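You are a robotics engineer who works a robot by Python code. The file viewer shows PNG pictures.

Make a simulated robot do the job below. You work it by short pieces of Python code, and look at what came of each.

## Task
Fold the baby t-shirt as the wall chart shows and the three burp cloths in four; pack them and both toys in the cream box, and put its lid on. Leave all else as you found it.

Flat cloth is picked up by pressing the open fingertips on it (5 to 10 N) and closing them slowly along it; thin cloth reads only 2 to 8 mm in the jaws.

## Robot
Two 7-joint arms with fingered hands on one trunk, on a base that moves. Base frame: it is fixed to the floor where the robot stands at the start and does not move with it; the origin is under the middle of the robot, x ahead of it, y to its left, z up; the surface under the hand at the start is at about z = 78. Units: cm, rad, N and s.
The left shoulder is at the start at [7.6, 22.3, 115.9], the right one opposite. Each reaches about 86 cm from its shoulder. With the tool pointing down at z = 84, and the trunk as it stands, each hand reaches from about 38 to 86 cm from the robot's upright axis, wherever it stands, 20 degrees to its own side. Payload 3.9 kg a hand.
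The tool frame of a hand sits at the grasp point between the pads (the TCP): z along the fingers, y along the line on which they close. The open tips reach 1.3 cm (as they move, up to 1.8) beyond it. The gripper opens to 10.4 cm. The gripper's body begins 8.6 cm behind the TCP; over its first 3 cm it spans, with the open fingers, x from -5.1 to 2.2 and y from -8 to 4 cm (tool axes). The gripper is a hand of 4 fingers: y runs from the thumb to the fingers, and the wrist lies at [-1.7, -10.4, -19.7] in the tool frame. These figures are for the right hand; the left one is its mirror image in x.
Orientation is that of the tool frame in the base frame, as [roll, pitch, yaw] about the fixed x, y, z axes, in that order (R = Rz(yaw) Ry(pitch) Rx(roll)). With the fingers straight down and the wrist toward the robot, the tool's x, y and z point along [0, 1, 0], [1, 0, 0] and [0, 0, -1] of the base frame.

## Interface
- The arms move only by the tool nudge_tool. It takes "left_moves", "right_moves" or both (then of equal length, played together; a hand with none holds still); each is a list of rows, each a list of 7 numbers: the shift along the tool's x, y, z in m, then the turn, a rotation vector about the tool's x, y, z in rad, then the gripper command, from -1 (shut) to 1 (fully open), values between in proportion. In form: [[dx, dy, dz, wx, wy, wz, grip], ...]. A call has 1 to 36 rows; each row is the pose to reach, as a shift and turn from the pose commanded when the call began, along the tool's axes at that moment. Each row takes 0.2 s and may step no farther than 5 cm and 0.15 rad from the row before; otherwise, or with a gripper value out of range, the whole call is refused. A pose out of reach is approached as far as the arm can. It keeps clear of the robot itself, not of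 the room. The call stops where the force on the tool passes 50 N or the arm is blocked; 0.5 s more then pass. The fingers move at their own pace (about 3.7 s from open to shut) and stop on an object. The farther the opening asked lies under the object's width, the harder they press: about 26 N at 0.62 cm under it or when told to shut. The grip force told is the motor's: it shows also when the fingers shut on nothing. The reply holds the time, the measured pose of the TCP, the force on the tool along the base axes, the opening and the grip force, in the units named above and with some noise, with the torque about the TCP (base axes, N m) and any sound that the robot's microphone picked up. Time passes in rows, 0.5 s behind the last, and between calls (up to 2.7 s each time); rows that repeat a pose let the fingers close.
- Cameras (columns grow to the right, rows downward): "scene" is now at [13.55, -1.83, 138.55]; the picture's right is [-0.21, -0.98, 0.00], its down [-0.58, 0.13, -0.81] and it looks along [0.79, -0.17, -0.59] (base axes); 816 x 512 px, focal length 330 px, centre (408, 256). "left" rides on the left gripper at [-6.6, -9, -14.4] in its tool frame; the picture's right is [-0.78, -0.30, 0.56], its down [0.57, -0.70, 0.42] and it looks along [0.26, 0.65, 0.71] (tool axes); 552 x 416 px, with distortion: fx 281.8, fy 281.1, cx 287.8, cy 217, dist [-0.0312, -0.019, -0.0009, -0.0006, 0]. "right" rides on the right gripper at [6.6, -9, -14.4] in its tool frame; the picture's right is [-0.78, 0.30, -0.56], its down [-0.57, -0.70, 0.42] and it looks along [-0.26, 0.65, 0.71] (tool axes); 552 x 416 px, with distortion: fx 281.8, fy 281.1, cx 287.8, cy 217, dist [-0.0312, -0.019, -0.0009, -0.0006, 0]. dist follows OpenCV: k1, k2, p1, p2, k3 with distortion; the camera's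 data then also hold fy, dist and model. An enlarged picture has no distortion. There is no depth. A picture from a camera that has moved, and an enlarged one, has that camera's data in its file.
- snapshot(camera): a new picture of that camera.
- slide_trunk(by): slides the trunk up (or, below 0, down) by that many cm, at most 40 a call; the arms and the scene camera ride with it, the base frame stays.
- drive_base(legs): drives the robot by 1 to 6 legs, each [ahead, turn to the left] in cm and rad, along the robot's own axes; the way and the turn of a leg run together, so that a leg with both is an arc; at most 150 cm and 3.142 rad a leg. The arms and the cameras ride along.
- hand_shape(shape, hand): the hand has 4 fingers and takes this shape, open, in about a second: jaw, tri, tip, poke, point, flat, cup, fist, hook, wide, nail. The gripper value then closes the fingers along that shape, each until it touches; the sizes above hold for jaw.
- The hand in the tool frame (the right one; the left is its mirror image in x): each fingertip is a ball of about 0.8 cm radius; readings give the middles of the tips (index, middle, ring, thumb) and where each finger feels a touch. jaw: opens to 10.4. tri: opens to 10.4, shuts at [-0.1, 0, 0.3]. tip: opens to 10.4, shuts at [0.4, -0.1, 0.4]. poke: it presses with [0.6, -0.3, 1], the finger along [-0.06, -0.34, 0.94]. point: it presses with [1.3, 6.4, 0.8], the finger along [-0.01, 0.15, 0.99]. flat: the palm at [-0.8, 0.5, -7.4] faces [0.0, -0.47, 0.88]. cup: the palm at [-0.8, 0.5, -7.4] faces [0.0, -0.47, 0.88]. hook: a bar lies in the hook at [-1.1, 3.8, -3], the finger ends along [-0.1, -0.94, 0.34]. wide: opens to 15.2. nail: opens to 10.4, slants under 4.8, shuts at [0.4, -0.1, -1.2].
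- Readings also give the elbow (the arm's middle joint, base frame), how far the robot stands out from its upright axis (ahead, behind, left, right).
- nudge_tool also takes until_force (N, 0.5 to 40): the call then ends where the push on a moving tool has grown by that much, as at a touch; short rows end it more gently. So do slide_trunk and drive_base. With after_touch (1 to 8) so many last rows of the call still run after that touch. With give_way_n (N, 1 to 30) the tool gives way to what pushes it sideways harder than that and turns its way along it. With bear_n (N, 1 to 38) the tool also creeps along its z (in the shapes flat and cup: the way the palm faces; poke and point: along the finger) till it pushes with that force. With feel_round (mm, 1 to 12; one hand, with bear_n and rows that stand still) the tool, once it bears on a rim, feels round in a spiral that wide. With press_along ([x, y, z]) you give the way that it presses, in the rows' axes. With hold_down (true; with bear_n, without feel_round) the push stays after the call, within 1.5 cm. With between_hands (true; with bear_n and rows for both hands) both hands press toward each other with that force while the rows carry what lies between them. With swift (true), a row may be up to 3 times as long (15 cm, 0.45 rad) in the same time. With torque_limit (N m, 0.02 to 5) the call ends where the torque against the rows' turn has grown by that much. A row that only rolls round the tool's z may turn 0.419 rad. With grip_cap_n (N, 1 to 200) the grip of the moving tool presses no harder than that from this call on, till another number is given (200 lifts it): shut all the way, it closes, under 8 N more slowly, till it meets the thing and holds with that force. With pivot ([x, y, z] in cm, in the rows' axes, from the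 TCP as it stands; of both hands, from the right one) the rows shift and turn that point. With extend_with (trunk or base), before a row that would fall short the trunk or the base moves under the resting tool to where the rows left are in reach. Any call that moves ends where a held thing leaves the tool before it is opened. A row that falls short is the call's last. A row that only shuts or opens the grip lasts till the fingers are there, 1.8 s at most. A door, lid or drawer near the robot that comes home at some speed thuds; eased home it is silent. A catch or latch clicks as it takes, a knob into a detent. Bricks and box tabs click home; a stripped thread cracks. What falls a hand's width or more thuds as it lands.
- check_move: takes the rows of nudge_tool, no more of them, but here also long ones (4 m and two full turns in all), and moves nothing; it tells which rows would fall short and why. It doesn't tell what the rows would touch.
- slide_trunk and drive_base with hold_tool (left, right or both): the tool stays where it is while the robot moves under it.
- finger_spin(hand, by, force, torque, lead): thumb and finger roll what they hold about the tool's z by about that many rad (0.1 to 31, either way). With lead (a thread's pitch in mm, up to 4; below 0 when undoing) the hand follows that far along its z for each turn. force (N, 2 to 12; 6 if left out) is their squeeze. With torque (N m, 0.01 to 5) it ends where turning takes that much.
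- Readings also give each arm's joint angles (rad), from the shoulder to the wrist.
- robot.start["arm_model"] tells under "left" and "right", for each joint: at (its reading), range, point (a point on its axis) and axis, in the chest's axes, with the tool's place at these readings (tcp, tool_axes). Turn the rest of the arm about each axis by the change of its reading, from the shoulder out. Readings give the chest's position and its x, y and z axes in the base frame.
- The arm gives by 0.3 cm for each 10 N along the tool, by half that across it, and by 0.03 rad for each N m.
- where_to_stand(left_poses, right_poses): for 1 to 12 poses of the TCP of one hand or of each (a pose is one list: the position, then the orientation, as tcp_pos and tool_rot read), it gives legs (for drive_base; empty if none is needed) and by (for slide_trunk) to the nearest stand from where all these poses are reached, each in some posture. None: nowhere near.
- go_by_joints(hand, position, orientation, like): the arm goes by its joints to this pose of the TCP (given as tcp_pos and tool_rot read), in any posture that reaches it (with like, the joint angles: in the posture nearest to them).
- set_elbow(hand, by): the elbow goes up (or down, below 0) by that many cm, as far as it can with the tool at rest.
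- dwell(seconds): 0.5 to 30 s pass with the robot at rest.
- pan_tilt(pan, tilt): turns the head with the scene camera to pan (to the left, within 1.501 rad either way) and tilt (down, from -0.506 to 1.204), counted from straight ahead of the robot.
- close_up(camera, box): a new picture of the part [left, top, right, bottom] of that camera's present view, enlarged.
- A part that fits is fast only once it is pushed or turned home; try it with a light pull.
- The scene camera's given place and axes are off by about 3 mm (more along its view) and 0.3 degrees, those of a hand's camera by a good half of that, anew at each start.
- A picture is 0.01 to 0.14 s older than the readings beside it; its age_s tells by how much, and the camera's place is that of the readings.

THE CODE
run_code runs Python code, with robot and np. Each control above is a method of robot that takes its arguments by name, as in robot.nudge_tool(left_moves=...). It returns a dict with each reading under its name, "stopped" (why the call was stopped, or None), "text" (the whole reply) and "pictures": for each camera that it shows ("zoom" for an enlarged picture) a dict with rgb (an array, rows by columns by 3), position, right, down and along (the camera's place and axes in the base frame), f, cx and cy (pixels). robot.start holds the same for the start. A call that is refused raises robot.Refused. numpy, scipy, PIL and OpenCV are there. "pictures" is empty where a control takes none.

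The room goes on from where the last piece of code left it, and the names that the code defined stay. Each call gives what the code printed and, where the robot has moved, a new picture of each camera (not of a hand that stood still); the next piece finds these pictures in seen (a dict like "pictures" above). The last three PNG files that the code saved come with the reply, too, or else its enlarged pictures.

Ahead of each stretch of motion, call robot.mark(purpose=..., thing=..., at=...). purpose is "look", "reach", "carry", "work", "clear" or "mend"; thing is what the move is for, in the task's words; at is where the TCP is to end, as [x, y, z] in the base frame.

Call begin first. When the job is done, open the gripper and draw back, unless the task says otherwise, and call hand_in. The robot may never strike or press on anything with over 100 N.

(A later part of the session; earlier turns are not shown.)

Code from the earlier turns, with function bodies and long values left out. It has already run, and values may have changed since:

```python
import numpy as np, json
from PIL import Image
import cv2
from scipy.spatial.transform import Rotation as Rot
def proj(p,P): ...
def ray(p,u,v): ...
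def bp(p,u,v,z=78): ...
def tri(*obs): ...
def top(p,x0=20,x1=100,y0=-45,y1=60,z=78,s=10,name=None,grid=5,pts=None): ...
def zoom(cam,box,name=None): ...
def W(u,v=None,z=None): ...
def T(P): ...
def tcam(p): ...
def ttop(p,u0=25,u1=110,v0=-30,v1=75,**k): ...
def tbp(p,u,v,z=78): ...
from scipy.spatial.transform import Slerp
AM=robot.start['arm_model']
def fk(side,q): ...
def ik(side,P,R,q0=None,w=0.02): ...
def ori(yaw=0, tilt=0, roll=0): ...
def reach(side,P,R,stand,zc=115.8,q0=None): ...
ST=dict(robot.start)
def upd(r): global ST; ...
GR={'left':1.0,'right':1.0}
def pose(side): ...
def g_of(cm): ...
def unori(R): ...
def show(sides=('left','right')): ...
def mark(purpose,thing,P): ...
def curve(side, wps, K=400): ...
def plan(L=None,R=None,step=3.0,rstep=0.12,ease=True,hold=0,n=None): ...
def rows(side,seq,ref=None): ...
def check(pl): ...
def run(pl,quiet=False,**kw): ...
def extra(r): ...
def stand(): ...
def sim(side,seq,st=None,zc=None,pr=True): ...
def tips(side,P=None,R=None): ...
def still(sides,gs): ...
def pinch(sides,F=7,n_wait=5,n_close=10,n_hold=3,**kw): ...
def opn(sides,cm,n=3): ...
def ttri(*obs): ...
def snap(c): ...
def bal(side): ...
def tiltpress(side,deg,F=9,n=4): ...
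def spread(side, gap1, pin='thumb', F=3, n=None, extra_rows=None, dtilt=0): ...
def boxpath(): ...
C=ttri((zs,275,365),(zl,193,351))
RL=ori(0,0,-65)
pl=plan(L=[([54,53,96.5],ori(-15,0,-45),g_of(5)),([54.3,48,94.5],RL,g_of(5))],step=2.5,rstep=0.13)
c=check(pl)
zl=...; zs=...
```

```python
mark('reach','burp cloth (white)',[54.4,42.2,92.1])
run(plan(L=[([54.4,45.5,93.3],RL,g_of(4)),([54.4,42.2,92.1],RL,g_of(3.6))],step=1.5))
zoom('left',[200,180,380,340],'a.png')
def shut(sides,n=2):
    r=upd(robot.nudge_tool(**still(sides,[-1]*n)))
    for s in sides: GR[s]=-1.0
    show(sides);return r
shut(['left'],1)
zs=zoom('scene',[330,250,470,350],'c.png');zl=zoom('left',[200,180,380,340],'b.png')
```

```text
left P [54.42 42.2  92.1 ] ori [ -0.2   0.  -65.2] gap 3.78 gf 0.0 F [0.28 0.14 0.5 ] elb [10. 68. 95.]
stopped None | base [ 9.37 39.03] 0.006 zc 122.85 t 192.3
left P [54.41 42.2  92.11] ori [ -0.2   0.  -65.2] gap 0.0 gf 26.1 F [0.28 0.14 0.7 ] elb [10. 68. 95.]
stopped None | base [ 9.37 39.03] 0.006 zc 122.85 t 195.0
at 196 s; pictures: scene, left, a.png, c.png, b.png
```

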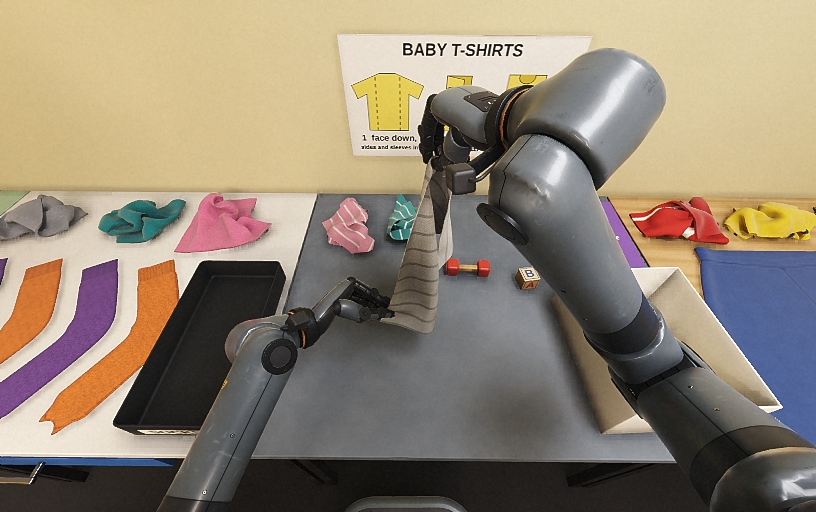

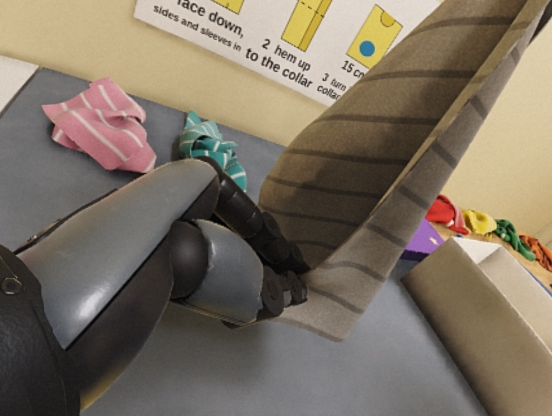

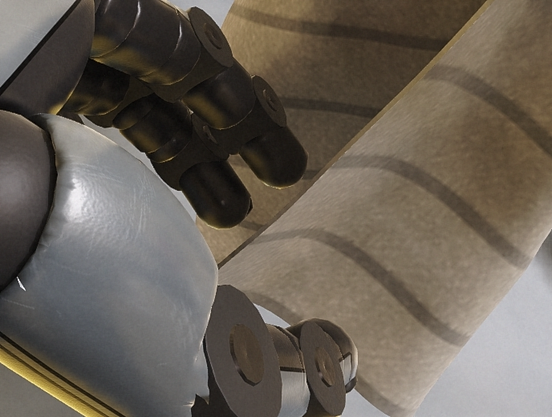

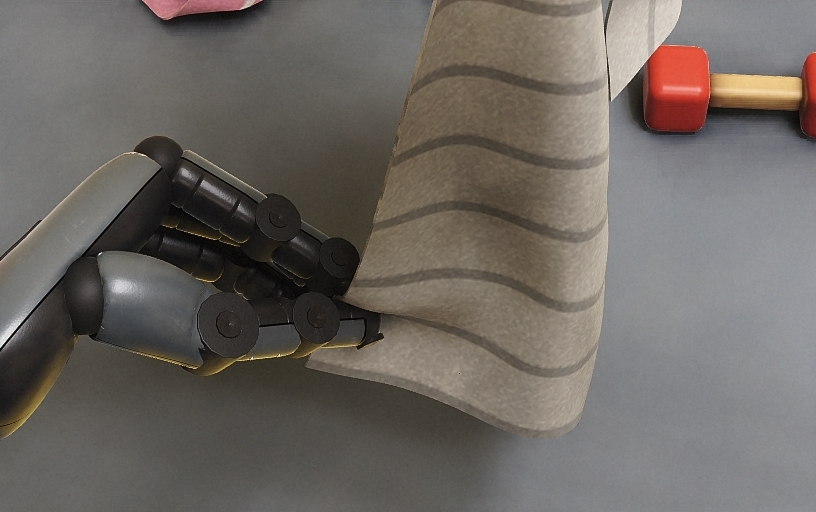

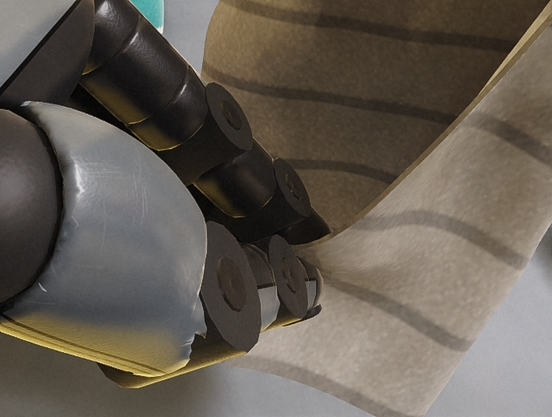

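```python
def pairpath(cen1,d1,RL1,RR1,dist,n=4,lift=0):
    PL,RLc=pose('left');PR,RRc=pose('right');c0=(PL+PR)/2;e0=(PL-PR);L0=np.linalg.norm(e0);e0/=L0
    e1=np.array(d1,float);e1/=np.linalg.norm(e1);ax=np.cross(e0,e1);an=np.arctan2(np.linalg.norm(ax),e0@e1);ax/=max(np.linalg.norm(ax),1e-9)
    L=[];R=[]
    for k in range(1,n+1):
        s=k/n;c=c0+(np.array(cen1)-c0)*s+[0,0,lift*np.sin(np.pi*s)];e=Rot.from_rotvec(ax*an*s).apply(e0);D=L0+(dist-L0)*min(1,s*2)
        L.append((c+e*D/2,Slerp([0,1],Rot.from_matrix([RLc,RL1]))(s).as_matrix(),None));R.append((c-e*D/2,Slerp([0,1],Rot.from_matrix([RRc,RR1]))(s).as_matrix(),None))
    return L,R
mark('work','burp cloth (white)',[56,26,111])
L,R=pairpath([56,40,111],[0,1,0],ori(0,10,0),ori(25,10,0),27.6)
pl=plan(L=L,R=R,step=2.6)
c=check(pl)
if 'every row' in c['text']:
    run(pl);zs=zoom('scene',[270,170,550,400],'a.png')
```

```text
check: left hand would fall short: row 8, 9, 10, 11, 12 (row 8: the arm would meet the robot's body; short by 2.3 cm and 0.105 rad; another posture of the arm reaches the last pose; with extend_with the robot looks for a place from which the rows are in reach)
left fingertips at the last pose, as now bent (base frame): [[63.6, 43.9, 110.6], [63.8, 45.7, 110.6], [64.0, 47.5, 111.0], [62.8, 44.8, 110.6]]
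right fingertips at the last pose, as now bent (base frame): [[59.9, 18.5, 110.9], [60.5, 16.7, 111.0], [60.6, 14.8, 111.2], [59.0, 17.3, 111.0]]
at 197 s; pictures: scene
```

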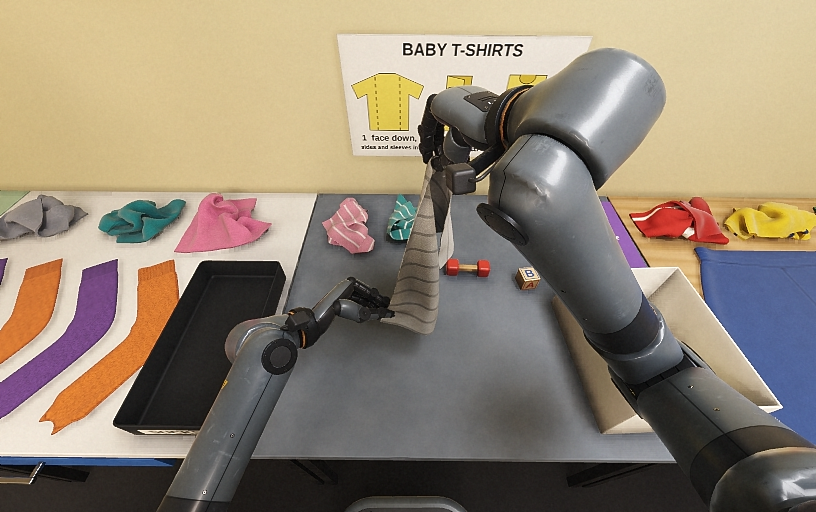

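```python
for cen,rl in (([56,45,110],ori(-15,10,-20)),([56,45,110],ori(0,15,-30)),([56,45,110],ori(-30,10,-10)),([60,45,110],ori(-15,10,-20)),([54,45,110],ori(0,25,-30))):
    L,R=pairpath(cen,[0,1,0],rl,ori(25,15,0),27.6)
    r=robot.check_move(**{s+'_moves':rows(s,q) for s,q in plan(L=L,R=R,step=2.6).items()});print(cen,unori(rl),r['text'].split('\n')[0][:200])
```

```text
[56, 45, 110] [-15.  10. -20.] every row is in reach
[56, 45, 110] [ -0.  15. -30.] left hand would fall short: row 12 (row 12: joint 1, 4 at its end (1 is at the shoulder); short by 0.8 cm and 0.017 rad; another posture of the arm reaches the last pose; with extend_with the robot lo
[56, 45, 110] [-30.  10. -10.] every row is in reach
[60, 45, 110] [-15.  10. -20.] every row is in reach
[54, 45, 110] [  0.  25. -30.] right hand would fall short: row 9, 10, 11, 12 (row 9: the arm would meet the robot's body; short by 1.0 cm and 0.017 rad; another posture of the arm reaches the last pose; with extend_with the robot
at 197 s; pictures: scene
```

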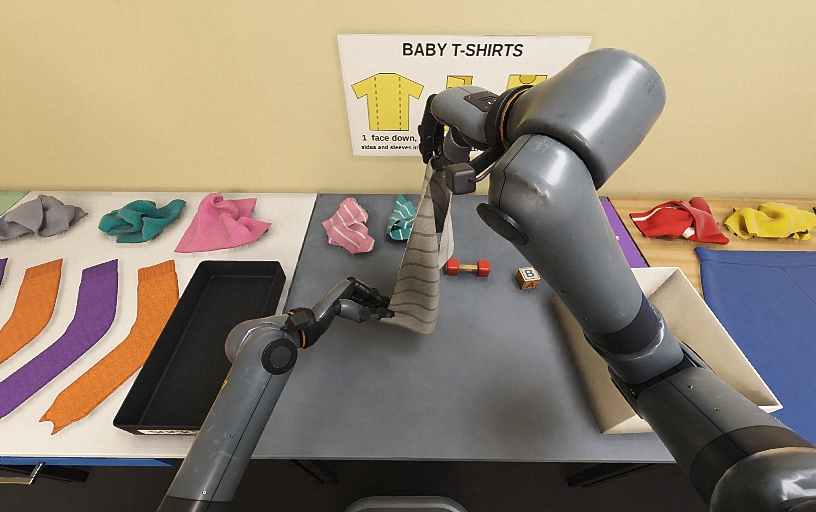

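```python
mark('work','burp cloth (white)',[55,30,110])
L,R=pairpath([55,44,110],[0,1,0],ori(-15,8,-20),ori(25,8,0),27.6)
pl=plan(L=L,R=R,step=2.6)
c=check(pl)
if 'every row' in c['text']:
    run(pl);zs=zoom('scene',[270,170,550,400],'a.png')
```

```text
check: every row is in reach
left fingertips at the last pose, as now bent (base frame): [[62.9, 47.9, 109.9], [63.6, 49.5, 109.3], [64.3, 51.1, 109.0], [62.4, 49.0, 109.6]]
right fingertips at the last pose, as now bent (base frame): [[59.5, 22.6, 109.9], [60.1, 20.8, 110.0], [60.3, 18.9, 110.2], [58.6, 21.4, 110.0]]
left P [ 54.9   57.72 109.94] ori [-14.4   8.1 -20.1] gap 0.0 gf 26.1 F [ 0.13 -0.18 -0.1 ] elb [ 17.  82. 143.]
right P [ 54.94  30.26 110.04] ori [24.8  7.9 -0.1] gap 0.5 gf 26.1 F [0.15 0.33 0.1 ] elb [31. 13. 98.]
stopped None | base [ 9.37 39.03] 0.006 zc 122.82 t 201.3
at 202 s; pictures: scene, right, left, a.png
```

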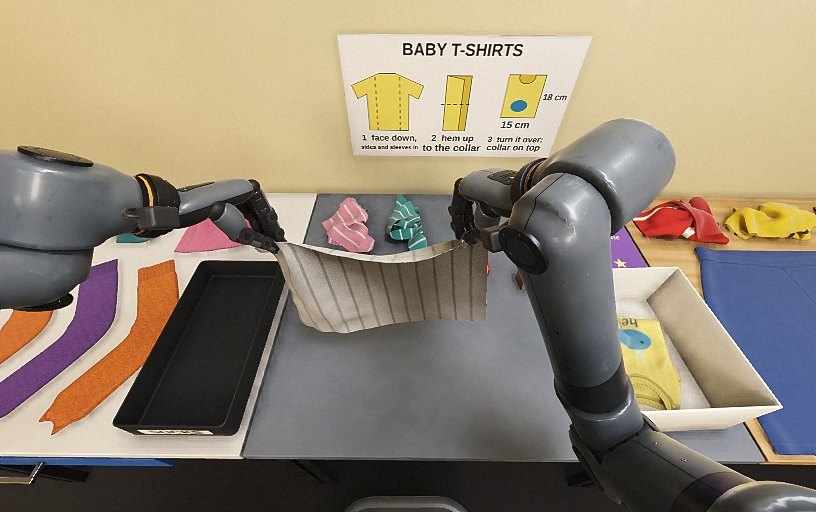

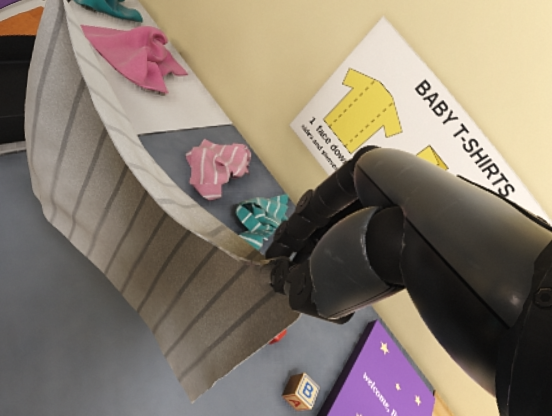

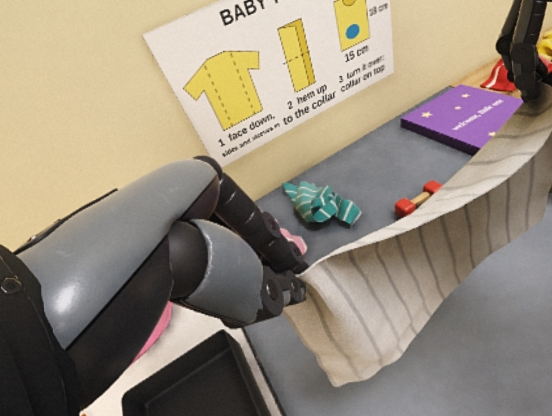

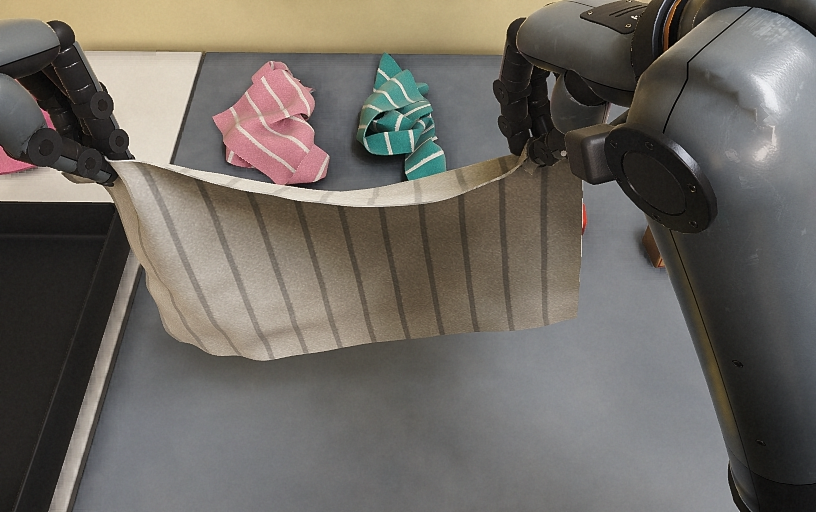

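```python
pr=snap('right');pl_=snap('left')
print('B',ttri((zs,577,320),(pr,194,402)))
print('s1',ttri((zs,547,326),(pr,177,376)),'s4',ttri((zs,443,335),(pr,137,314)))
zl=zoom('left',[270,80,552,400],'a.png');zr=zoom('right',[0,0,330,416],'b.png')
```

```text
B (array([50.81, 26.23, 97.06]), array([0.19, 0.19]))
s1 (array([51.64, 28.24, 94.88]), array([0.03, 0.03])) s4 (array([54.08, 35.68, 89.05]), array([0.2, 0.2]))
at 204 s; pictures: a.png, b.png
```

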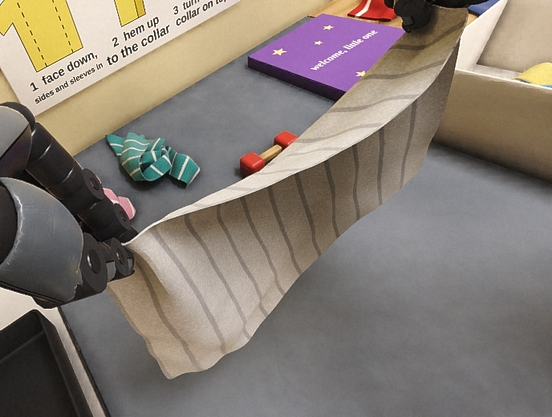

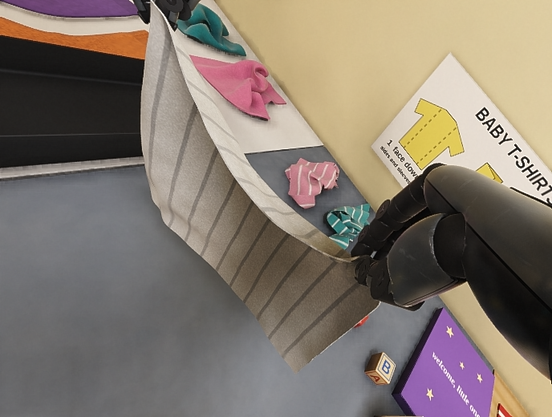

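```python
print('B',ttri((zs,577,320),(zl,428,157)),ttri((zr,297,373),(zl,428,157)))
print('D',ttri((zs,175,338),(zl,170,378)),ttri((zs,212,354),(zl,170,378)),ttri((zr,165,222),(zl,170,378)))
print('low',ttri((zs,274,359),(zl,243,347)),ttri((zs,375,344),(zl,290,277)),ttri((zs,443,335),(zl,335,237)))
print('top mid',ttri((zs,381,207),(zl,297,166)),ttri((zs,344,205),(zl,263,182)))
```

```text
B (array([53.68, 25.2 , 93.25]), array([0.46, 0.46])) (array([53.52, 24.97, 93.2 ]), array([0.6, 0.6]))
D (array([54.92, 59.01, 87.37]), array([0.09, 0.09])) (array([58.29, 58.64, 77.62]), array([0.42, 0.42])) (array([58.02, 58.84, 72.76]), array([1.33, 1.33]))
low (array([53.88, 50.79, 85.01]), array([0.25, 0.25])) (array([55.76, 41.64, 85.22]), array([0.23, 0.23])) (array([55.21, 35.65, 87.84]), array([0.26, 0.26]))
top mid (array([ 57.09,  40.89, 102.16]), array([0.2, 0.2])) (array([ 57.94,  43.68, 101.57]), array([0.06, 0.06]))
at 204 s; pictures: none, as the robot has not moved
```

```python
def epi(pa,pix,pb,zs_=range(80,112,2),name='a.png',scale=1.6):
    im=cv2.resize(np.ascontiguousarray(pb['rgb']),None,fx=scale,fy=scale,interpolation=cv2.INTER_CUBIC);tb=tcam(pb)
    cols=[(255,0,0),(0,160,255),(0,200,0),(255,0,255),(255,160,0)]
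    for i,(u,v) in enumerate(pix):
        for z in zs_:
            X=tbp(pa,u,v,z);q=proj(tb,X)*scale
            if abs(q[0])<5000:
                cv2.circle(im,(int(q[0]),int(q[1])),2,cols[i%5],-1);cv2.putText(im,str(z),(int(q[0])+3,int(q[1])),0,0.35,cols[i%5],1)
    Image.fromarray(im).save(name)
epi(zs,[(577,320),(274,359),(381,207),(178,338)],zl,scale=2)
```

```text
at 204 s; pictures: a.png
```

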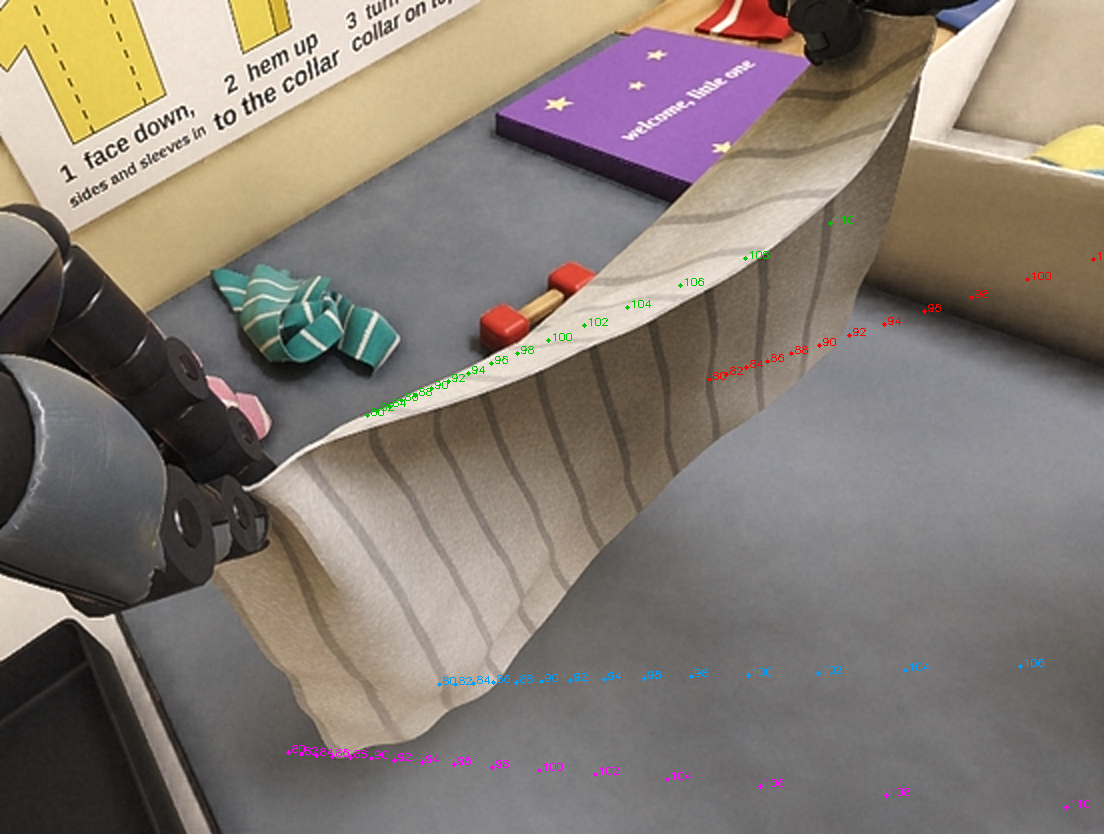

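```python
mark('work','burp cloth (white)',[71,31,87])
path=[(52,105,0),(51,101.5,0),(55,98.8,0),(61,96,0),(67,92.5,0),(71,89.5,0)]
cv=45
pl=plan(L=[([u,cv+14.1,z],ori(-10,5,-15),None) for u,z,_ in path],R=[([u,cv-14.1,z-2.5],ori(25,3,0),None) for u,z,_ in path],step=1.8)
c=check(pl)
if 'every row' in c['text']:
    run(pl);zs=zoom('scene',[270,190,550,400],'a.png');ttop(zs,40,85,20,70,s=18,name='b.png',z=78.2)
```

```text
check: left hand would fall short: row 17, 18, 19, 20, 21, 22 (row 17: joint 1, 7 at its end (1 is at the shoulder); short by 1.9 cm and 0.017 rad; another posture of the arm reaches the last pose; with extend_with the robot looks for a place from which the rows are in reach)
left fingertips at the last pose, as now bent (base frame): [[79.1, 46.8, 89.3], [79.5, 48.5, 88.9], [80.2, 50.2, 88.8], [78.6, 47.8, 89.2]]
right fingertips at the last pose, as now bent (base frame): [[75.4, 20.9, 86.7], [76.1, 19.1, 86.8], [76.2, 17.1, 87.0], [74.5, 19.6, 87.0]]
at 204 s; pictures: scene
```

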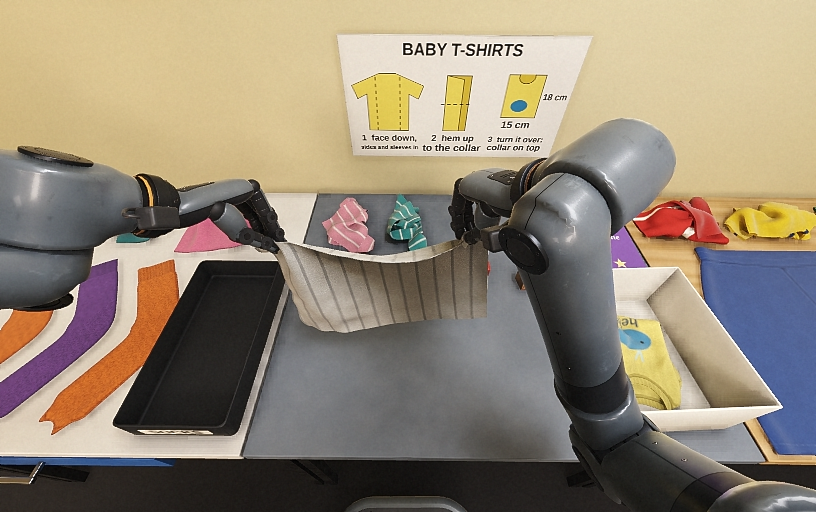

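```python
print(ST['left_joint angles'],ST['right_joint angles'])
def selfmotion(side,dirn,n=25,P=None,R=None):
    st=stand();zc=ST['chest position'][2];q=np.array(ST[side+'_joint angles']);Rb=Rot.from_euler('z',st[2]).as_matrix()
    p0,r0,_=fk(side,q);lo,hi=np.array(AM[side]['range']).T;prev=None
    for k in range(n):
        J=np.zeros((6,7));p,r,pts=fk(side,q)
        for i in range(7):
            dq=q.copy();dq[i]+=1e-4;p2,r2,_=fk(side,dq);J[:,i]=np.r_[p2-p,20*Rot.from_matrix(r2@r.T).as_rotvec()]/1e-4
        v=np.linalg.svd(J)[2][-1]
        if prev is None:
            dz=fk(side,q+1e-3*v)[2][3][2]-pts[3][2];v*=np.sign(dz)*dirn
        else: v*=np.sign(v@prev)
        prev=v
        if k%2==0: print(q.round(2),'elb',(Rb@pts[3]+[st[0],st[1],zc]).round(0),'LIM' if ((q<lo)|(q>hi)).any() else '')
        q=q+0.2*v-np.linalg.pinv(J)@np.r_[p-p0,20*Rot.from_matrix(r@r0.T).as_rotvec()]
selfmotion('left',-1,30)
```

```text
[0.19, 2.382, -0.471, 2.499, 0.468, 0.065, 1.948] [0.386, 0.208, -0.374, 2.51, 0.276, -1.957, 0.328]
[ 0.19  2.38 -0.47  2.5   0.47  0.06  1.95] elb [ 17.  82. 143.] 
[ 0.19  2.36 -0.49  2.45  0.18  0.1   2.21] elb [ 17.  83. 143.] 
[ 0.2   2.32 -0.5   2.4  -0.11  0.14  2.48] elb [ 17.  83. 142.] 
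[ 0.23  2.27 -0.49  2.34 -0.39  0.18  2.75] elb [ 17.  84. 141.] 
[ 0.29  2.2  -0.5   2.3  -0.67  0.25  3.01] elb [ 17.  86. 139.] LIM
[ 0.44  2.1  -0.59  2.27 -0.92  0.34  3.23] elb [ 17.  87. 137.] LIM
[ 0.71  2.05 -0.83  2.27 -1.05  0.4   3.32] elb [ 17.  88. 135.] LIM
[ 0.99  2.02 -1.1   2.28 -1.12  0.43  3.36] elb [ 17.  88. 134.] LIM
[ 1.27  2.01 -1.38  2.28 -1.18  0.46  3.39] elb [ 17.  88. 134.] LIM
[ 1.55  2.01 -1.66  2.28 -1.23  0.48  3.41] elb [ 17.  89. 133.] LIM
[ 1.83  2.01 -1.94  2.28 -1.27  0.5   3.42] elb [ 17.  89. 133.] LIM
[ 2.11  2.02 -2.22  2.27 -1.31  0.52  3.43] elb [ 17.  89. 132.] LIM
[ 2.39  2.05 -2.5   2.25 -1.36  0.56  3.45] elb [ 17.  89. 131.] LIM
[ 2.67  2.11 -2.76  2.23 -1.43  0.62  3.47] elb [ 17.  89. 129.] LIM
[ 2.91  2.28 -2.92  2.21 -1.56  0.78  3.49] elb [ 17.  89. 124.] LIM
at 204 s; pictures: none, as the robot has not moved
```

```python
selfmotion('left',+1,40)
for rl in (ori(-25,0,-15),ori(-10,0,0),ori(-25,10,0),ori(-10,15,-10),ori(-35,0,-10),ori(-10,-10,-15)):
    pl=plan(L=[([u,cv+14.1,z],rl,None) for u,z,_ in path]+[([62,cv+14.1,80],rl,None)],step=1.8)
    r=robot.check_move(**{s+'_moves':rows(s,q) for s,q in pl.items()});print(unori(rl),r['text'].split('\n')[0][:160])
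```

```text
[ 0.19  2.38 -0.47  2.5   0.47  0.06  1.95] elb [ 17.  82. 143.] 
[ 0.19  2.4  -0.44  2.54  0.76  0.03  1.69] elb [ 17.  82. 144.] LIM
[ 0.2   2.41 -0.39  2.57  1.07  0.    1.43] elb [ 16.  81. 144.] LIM
[ 0.22  2.39 -0.35  2.59  1.36 -0.06  1.18] elb [ 16.  82. 144.] LIM
[ 0.38  2.21 -0.46  2.6   1.42 -0.24  1.06] elb [ 16.  85. 140.] LIM
[ 0.65  2.12 -0.71  2.62  1.41 -0.34  1.01] elb [ 16.  87. 137.] LIM
[ 0.93  2.08 -0.99  2.63  1.38 -0.4   0.99] elb [ 16.  88. 135.] LIM
[ 1.2   2.06 -1.28  2.64  1.35 -0.44  0.98] elb [ 16.  88. 134.] LIM
[ 1.48  2.06 -1.57  2.64  1.32 -0.47  0.96] elb [ 16.  88. 133.] LIM
[ 1.75  2.06 -1.86  2.64  1.29 -0.5   0.95] elb [ 16.  89. 132.] LIM
[ 2.02  2.07 -2.14  2.63  1.26 -0.54  0.93] elb [ 16.  89. 131.] LIM
[ 2.3   2.1  -2.43  2.62  1.24 -0.59  0.9 ] elb [ 16.  89. 130.] LIM
[ 2.57  2.17 -2.69  2.6   1.22 -0.66  0.86] elb [ 16.  89. 128.] LIM
[ 2.82  2.32 -2.91  2.58  1.2  -0.82  0.8 ] elb [ 16.  89. 123.] LIM
[ 2.96  2.58 -2.99  2.57  1.14 -1.05  0.7 ] elb [ 16.  87. 115.] LIM
[ 3.06  2.86 -3.02  2.56  1.05 -1.28  0.59] elb [ 17.  83. 109.] LIM
[ 3.13  3.13 -3.03  2.54  0.94 -1.51  0.48] elb [ 19.  77. 103.] LIM
[ 3.21  3.4  -3.01  2.52  0.8  -1.71  0.34] elb [ 21.  70. 100.] LIM
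[ 3.3   3.66 -2.98  2.49  0.63 -1.88  0.18] elb [23. 63. 99.] LIM
[ 3.41  3.89 -2.92  2.45  0.43 -2.   -0.01] elb [ 26.  56. 100.] LIM
[-25.  -0. -15.] left hand would fall short: row 16, 17, 18, 19, 20, 21, 22, 23, 24, 25, 26, 27, 28 (row 16: joint 1, 2 at its end (1 is at the shoulder); short by 1.5 cm and 0.
[-10.  -0.   0.] left hand would fall short: row 3, 4, 5, 6, 7, 8, 9, 10, 16, 17, 18, 19, 20, 21, 22, 23, 24, 25, 26, 27, 28 (row 3: joint 2 at its end (1 is at the shoulder); s
[-25.  10.  -0.] left hand would fall short: row 16, 17, 18, 19, 20, 21, 22, 23, 24, 25, 26, 27, 28 (row 16: joint 1, 2, 7 at its end (1 is at the shoulder); short by 0.7 cm and
[-10.  15. -10.] left hand would fall short: row 5, 16, 17, 18, 19, 20, 21, 22, 23, 24, 25, 26, 27, 28 (row 5: joint 4, 7 at its end (1 is at the shoulder); short by 0.9 cm and 
[-35.  -0. -10.] left hand would fall short: row 16, 17, 18, 19, 20, 21, 22, 23, 24, 25, 26, 27, 28 (row 16: joint 1, 2 at its end (1 is at the shoulder); short by 2.0 cm and 0.
[-10. -10. -15.] left hand would fall short: row 15, 16, 17, 18, 19, 20, 21, 22, 23, 24, 25, 26, 27, 28 (row 15: joint 1, 2, 7 at its end (1 is at the shoulder); short by 1.0 cm
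at 204 s; pictures: scene
```

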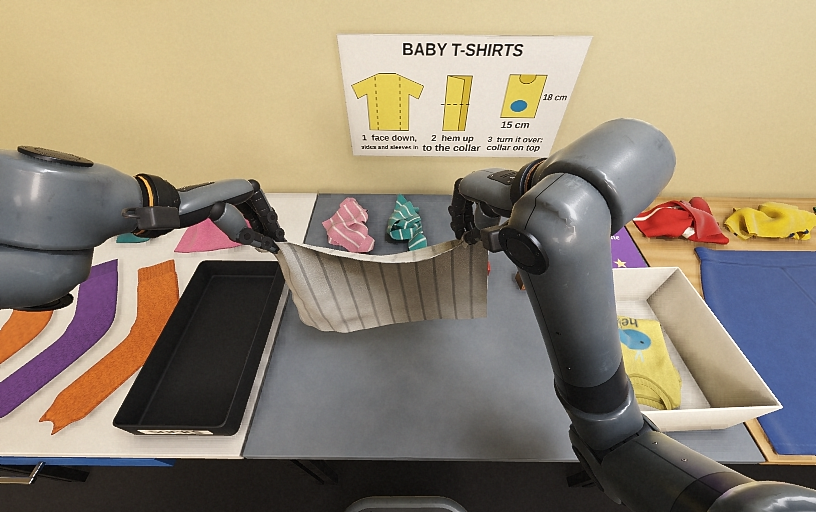

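```python
import itertools,time
def ok_rows(pl):
    N=len(next(iter(pl.values())));idx=np.unique(np.linspace(0,N-1,min(N,36)).round().astype(int))
    r=robot.check_move(**{s+'_moves':rows(s,[q[i] for i in idx]) for s,q in pl.items()});return r['text'].split('\n')[0]
t0=time.time();res=[]
for (u,v,z),rl in itertools.product([(52,45,105),(56,45,105),(60,45,106),(52,39,105),(56,39,105),(52,50,105),(57,50,105),(62,39,106)],[(-10,5,-15),(-10,5,-40),(10,0,-40),(-35,10,-30),(0,25,-20)]):
    RLx=ori(*rl)
    wl=[([u,v+14.1,z],RLx,None)]+[([uu,cv+14.1,zz],RLx if i<2 else ori(-10,5,-20),None) for i,(uu,zz,_) in enumerate(path[1:])]+[([62,cv+14.1,80.5],ori(-10,5,-15),None)]
    t=ok_rows(plan(L=wl,step=2.2))
    res.append(((u,v,z),rl,t[:110]))
    if 'every' in t: print('OK',(u,v,z),rl)
print(time.time()-t0,len(res))
for x in res[:10]: print(x)
```

```text
OK (52, 45, 105) (-10, 5, -40)
OK (52, 45, 105) (10, 0, -40)
OK (52, 45, 105) (-35, 10, -30)
OK (56, 45, 105) (-10, 5, -40)
OK (56, 45, 105) (10, 0, -40)
OK (60, 45, 106) (-10, 5, -40)
OK (60, 45, 106) (10, 0, -40)
OK (52, 39, 105) (-10, 5, -40)
OK (56, 39, 105) (-10, 5, -40)
OK (56, 39, 105) (10, 0, -40)
OK (52, 50, 105) (-10, 5, -40)
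OK (52, 50, 105) (10, 0, -40)
OK (52, 50, 105) (-35, 10, -30)
OK (57, 50, 105) (-10, 5, -40)
OK (57, 50, 105) (10, 0, -40)
OK (62, 39, 106) (-10, 5, -40)
OK (62, 39, 106) (10, 0, -40)
5.655926704406738 40
((52, 45, 105), (-10, 5, -15), 'left hand would fall short: row 11, 12, 13, 14, 15, 16, 17, 18, 19, 20, 21, 22, 23 (row 11: joint 1 at its end')
((52, 45, 105), (-10, 5, -40), 'every row is in reach')
((52, 45, 105), (10, 0, -40), 'every row is in reach')
((52, 45, 105), (-35, 10, -30), 'every row is in reach')
((52, 45, 105), (0, 25, -20), 'left hand would fall short: row 4, 5, 6 (row 4: joint 4, 7 at its end (1 is at the shoulder); short by 1.9 cm ')
((56, 45, 105), (-10, 5, -15), 'left hand would fall short: row 12, 13, 14, 15, 16, 17, 18, 19, 20, 21, 22, 23, 24 (row 12: joint 1 at its end')
((56, 45, 105), (-10, 5, -40), 'every row is in reach')
((56, 45, 105), (10, 0, -40), 'every row is in reach')
((56, 45, 105), (-35, 10, -30), 'left hand would fall short: row 13, 14, 15, 16, 17, 18, 19, 20, 21, 22, 23, 24, 25, 26 (row 13: joint 1 at its')
((56, 45, 105), (0, 25, -20), 'left hand would fall short: row 7 (row 7: joint 4, 7 at its end (1 is at the shoulder); short by 2.0 cm and 0.')
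at 204 s; pictures: scene
```

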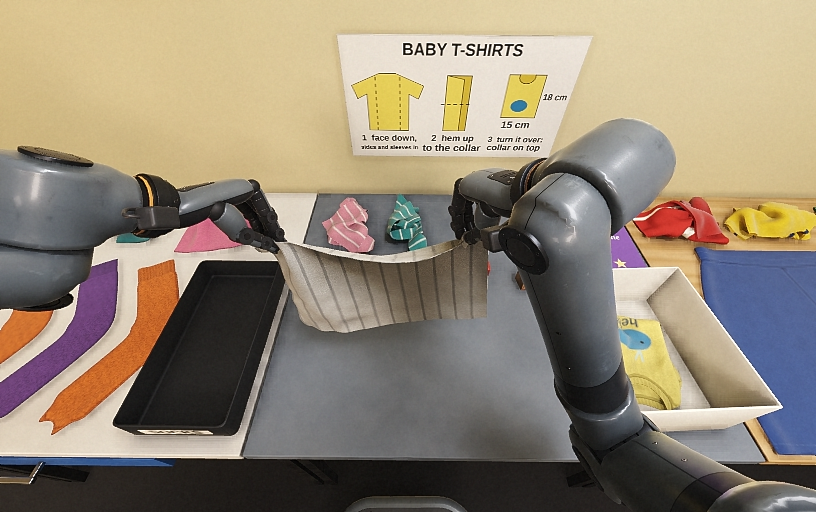

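```python
mark('work','burp cloth (white)',[71,31,87])
path=[(52,105),(51,101.5),(55,98.8),(61,96),(67,92.5),(71,89.5)]
oL=[ori(-10,5,-40)]*3+[ori(-10,5,-25),ori(-10,5,-15),ori(-10,5,-10)]
pl=plan(L=[([u,cv+14.1,z],o,None) for (u,z),o in zip(path,oL)],R=[([u,cv-14.1,z-2.5],ori(25,3,0),None) for u,z in path],step=1.8)
c=check(pl)
if 'every row' in c['text']:
    run(pl);print(ST['left_joint angles']);zs=zoom('scene',[270,190,550,400],'a.png');ttop(zs,40,85,20,70,s=18,name='b.png',z=78.2)
```

```text
check: every row is in reach
left fingertips at the last pose, as now bent (base frame): [[79.1, 46.8, 89.3], [79.5, 48.6, 88.9], [80.2, 50.3, 89.0], [78.6, 47.8, 89.2]]
right fingertips at the last pose, as now bent (base frame): [[75.4, 20.9, 86.7], [76.1, 19.1, 86.8], [76.2, 17.1, 87.0], [74.5, 19.6, 87.0]]
left P [71.01 59.05 89.48] ori [-10.2   5.   -9.8] gap 0.0 gf 26.0 F [-0.1  -0.02  0.  ] elb [ 36.  84. 126.]
right P [70.95 30.91 86.98] ori [25.1  2.8  0. ] gap 0.5 gf 26.0 F [-0.21  0.07 -0.1 ] elb [30. 13. 97.]
stopped None | base [ 9.37 39.03] 0.006 zc 123.06 t 208.7
[1.344, 1.272, -1.937, 1.834, 0.372, -0.332, 1.698]
at 209 s; pictures: scene, right, left, a.png, b.png
```

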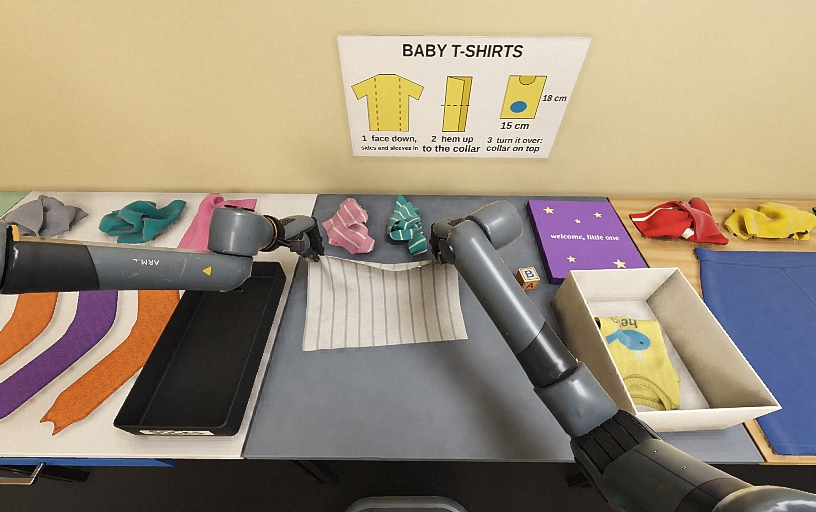

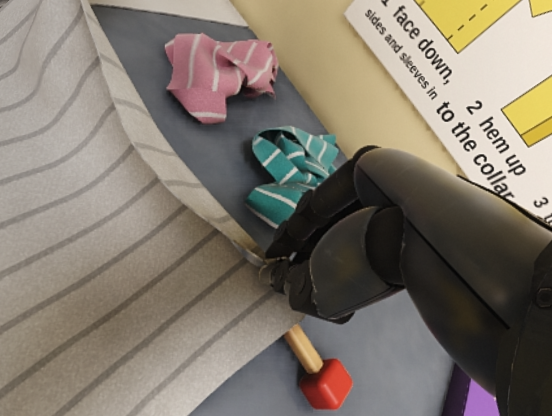

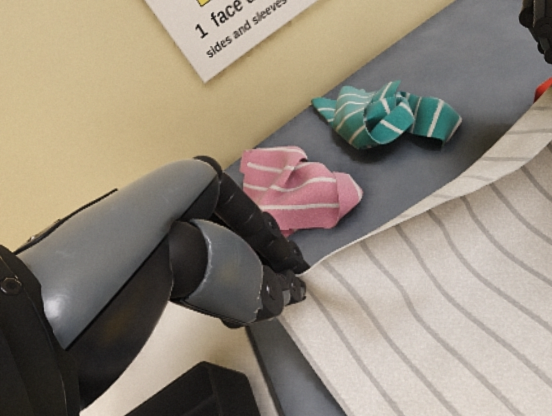

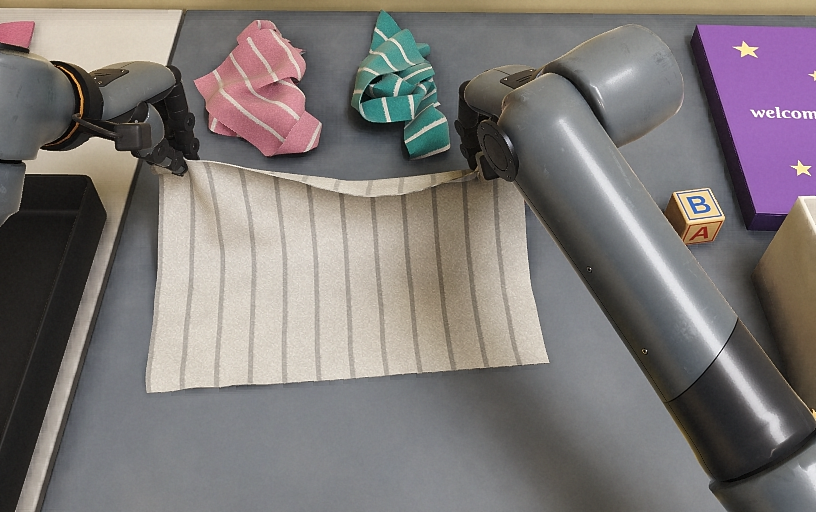

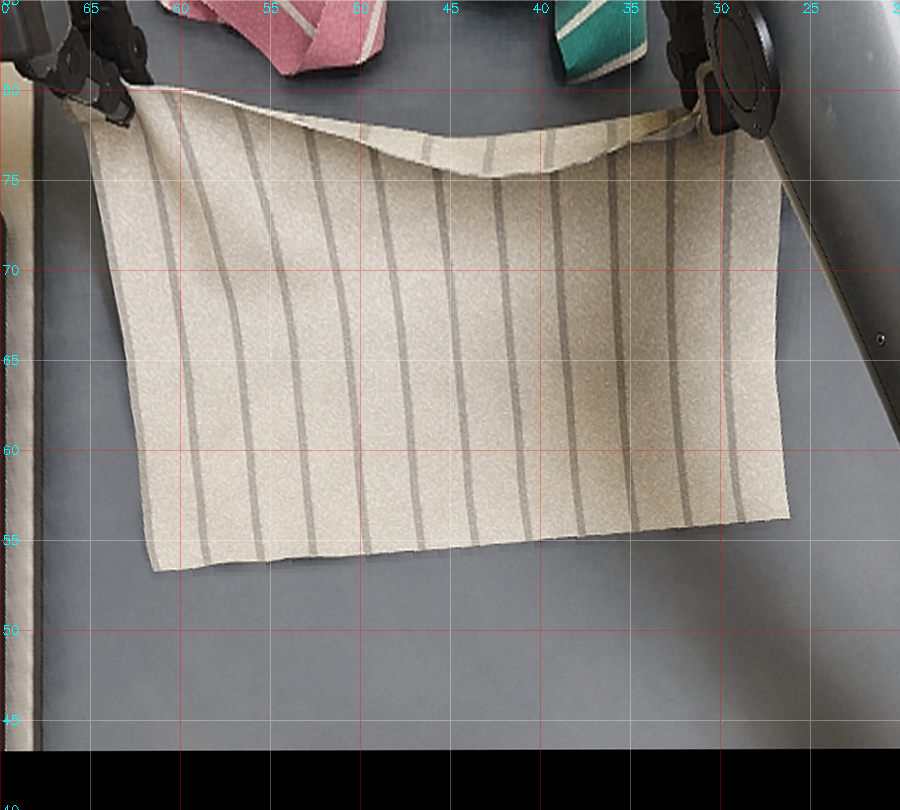

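```python
mark('work','burp cloth (white)',[59.3,29.6,80])
pl=plan(L=[([66.5,58.9,88.8],ori(-5,10,-8),None),([60,58.6,85.5],ori(0,18,-3),None),([55.9,58.4,80.3],ori(4,22,0),None)],
        R=[([68,30.5,86.5],ori(30,3,0),None),([62.7,29.9,84],ori(36,3,0),None),([59.3,29.6,80.0],ori(39,2,0),None)],step=1.5)
c=check(pl)
if 'every row' in c['text']:
    run(pl);print(ST['left_joint angles']);zs=zoom('scene',[270,220,520,390],'a.png');ttop(zs,45,80,20,68,s=20,name='b.png',z=78.4)
```

```text
check: every row is in reach
left fingertips at the last pose, as now bent (base frame): [[64.3, 48.6, 80.1], [64.3, 50.4, 80.0], [64.4, 52.2, 80.4], [63.6, 49.4, 79.9]]
right fingertips at the last pose, as now bent (base frame): [[63.5, 21.5, 79.7], [64.5, 19.9, 79.8], [65.1, 18.0, 80.0], [62.9, 20.1, 80.0]]
left P [55.82 58.46 80.37] ori [ 3.8 21.9  0. ] gap 0.0 gf 25.6 F [0.  0.  0.5] elb [ 31.  86. 115.]
right P [59.29 29.59 79.94] ori [38.9  2.  -0.1] gap 0.39 gf 25.4 F [0.18 0.13 0.1 ] elb [19.  8. 95.]
stopped None | base [ 9.37 39.03] 0.006 zc 122.79 t 212.2
[0.768, 1.206, -1.836, 2.07, -0.529, -1.175, 2.215]
at 212 s; pictures: scene, right, left, a.png, b.png
```

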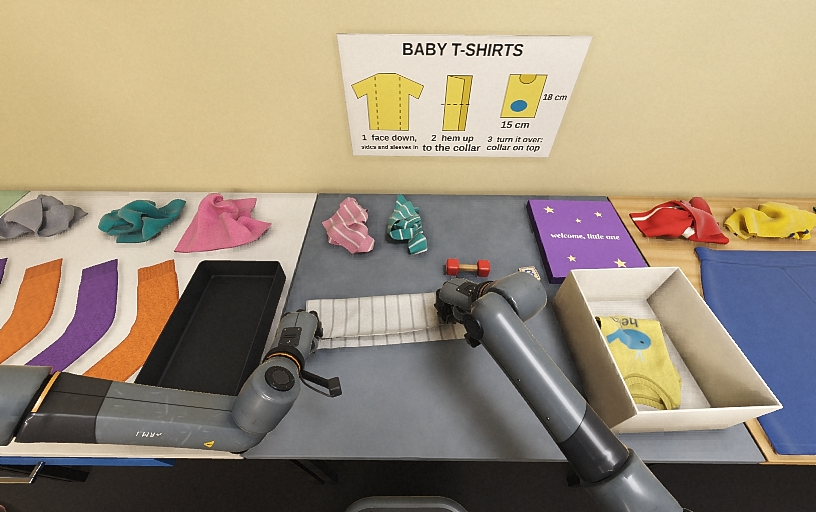

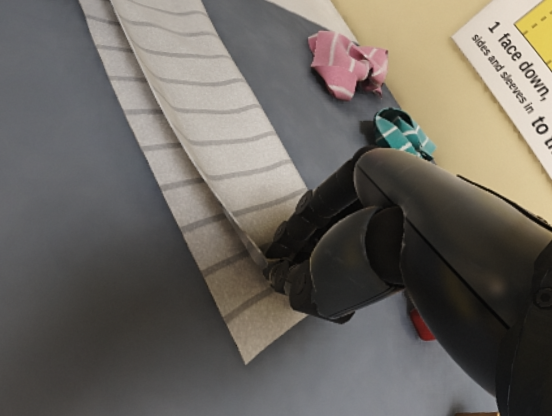

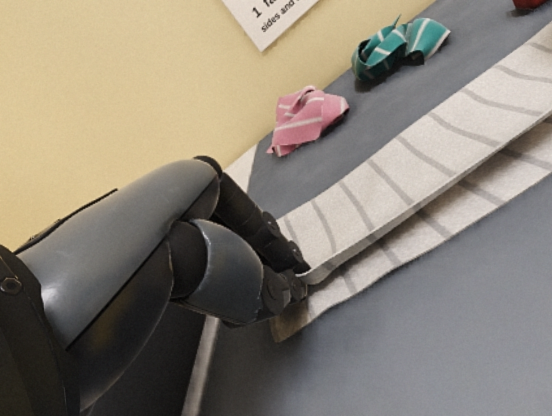

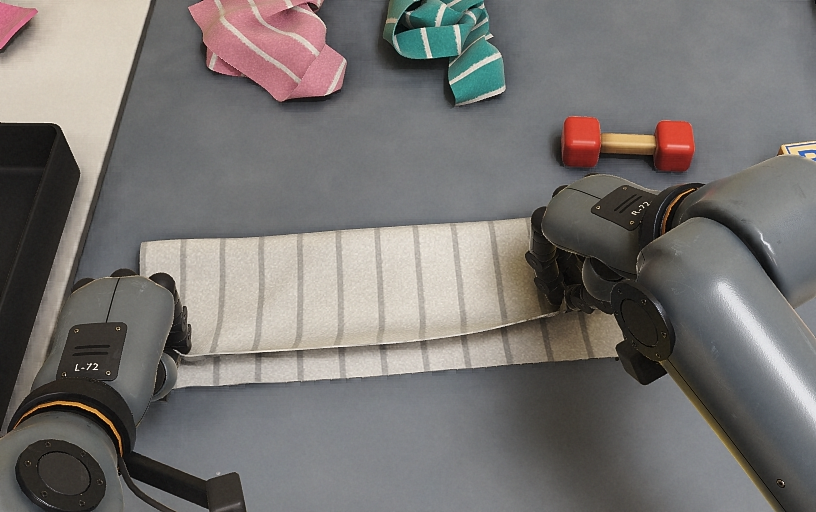

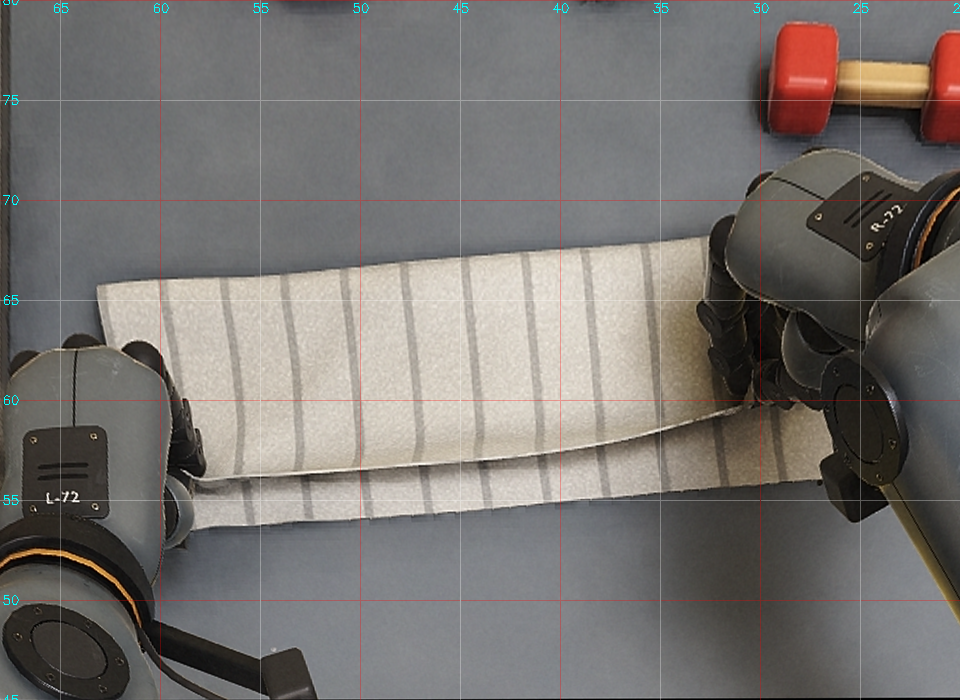

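```python
mark('clear','burp cloth (white)',[58,28,86])
PR,RR=pose('right');PL,RLc=pose('left')
seqR=[(PR+[0,0,-0.3],RR,-1),(PR+[0,0,-0.55],RR,-1)];seqL=[(PL,RLc,-1)]*2
for gp in np.linspace(0.4,4.0,8)[1:]:
    seqR.append((PR+[0,0,-0.55]-RR[:,1]*(gp-0.4)/2,RR,g_of(gp)))
for k in range(1,8):
    seqL.append((PL+np.array([-1.6,0,0.5])*max(0,k-3)/4,RLc,g_of(min(2.4,0.6*k))))
run({'left':seqL,'right':seqR})
PR,RR=pose('right');PL,RLc=pose('left')
pl=plan(L=[(PL+[-2,0.5,3.5],RLc,None),([50,64,93],ori(-20,10,0),g_of(3.2))],R=[(PR+[0,0,4],RR,None),([60,38,89],ori(80,0),g_of(4.4))],step=2.5)
c=check(pl)
if 'every row' in c['text']:
    run(pl);zs=zoom('scene',[270,220,520,390],'a.png');ttop(zs,45,80,20,68,s=20,name='b.png',z=78.4);ttop(snap('right'),45,80,20,68,s=20,name='c.png',z=78.4)
```

```text
left P [54.25 58.46 80.91] ori [ 3.8 21.9  0.1] gap 2.52 gf 0.1 F [0.28 0.14 0.  ] elb [ 31.  86. 116.]
right P [57.94 28.45 79.48] ori [38.8  2.   0. ] gap 4.34 gf 5.2 F [0.11 0.62 2.9 ] elb [18.  8. 95.]
stopped None | base [ 9.37 39.03] 0.006 zc 122.85 t 214.6
check: every row is in reach
left fingertips at the last pose, as now bent (base frame): [[60.5, 53.9, 93.0], [61.4, 55.7, 93.0], [62.4, 57.5, 93.3], [57.4, 56.6, 92.3]]
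right fingertips at the last pose, as now bent (base frame): [[65.0, 31.4, 88.5], [66.9, 30.7, 88.5], [68.9, 30.2, 88.9], [63.9, 25.3, 88.7]]
left P [52.62 58.81 83.67] ori [ 3.7 21.9  0.1] gap 2.52 gf 0.0 F [ 0.11 -0.08  0.2 ] elb [ 29.  87. 117.]
right P [57.87 28.46 82.65] ori [39.5  2.  -0.1] gap 3.89 gf 0.0 F [0.  0.  0.2] elb [19.  7. 96.]
stopped stopped in row 3 (right hand): the held thing left the tool; the commanded pose is now the measured one | base [ 9.37 39.03] 0.006 zc 122.84 t 215.5
at 215 s; pictures: scene, right, left, a.png, b.png, c.png
```

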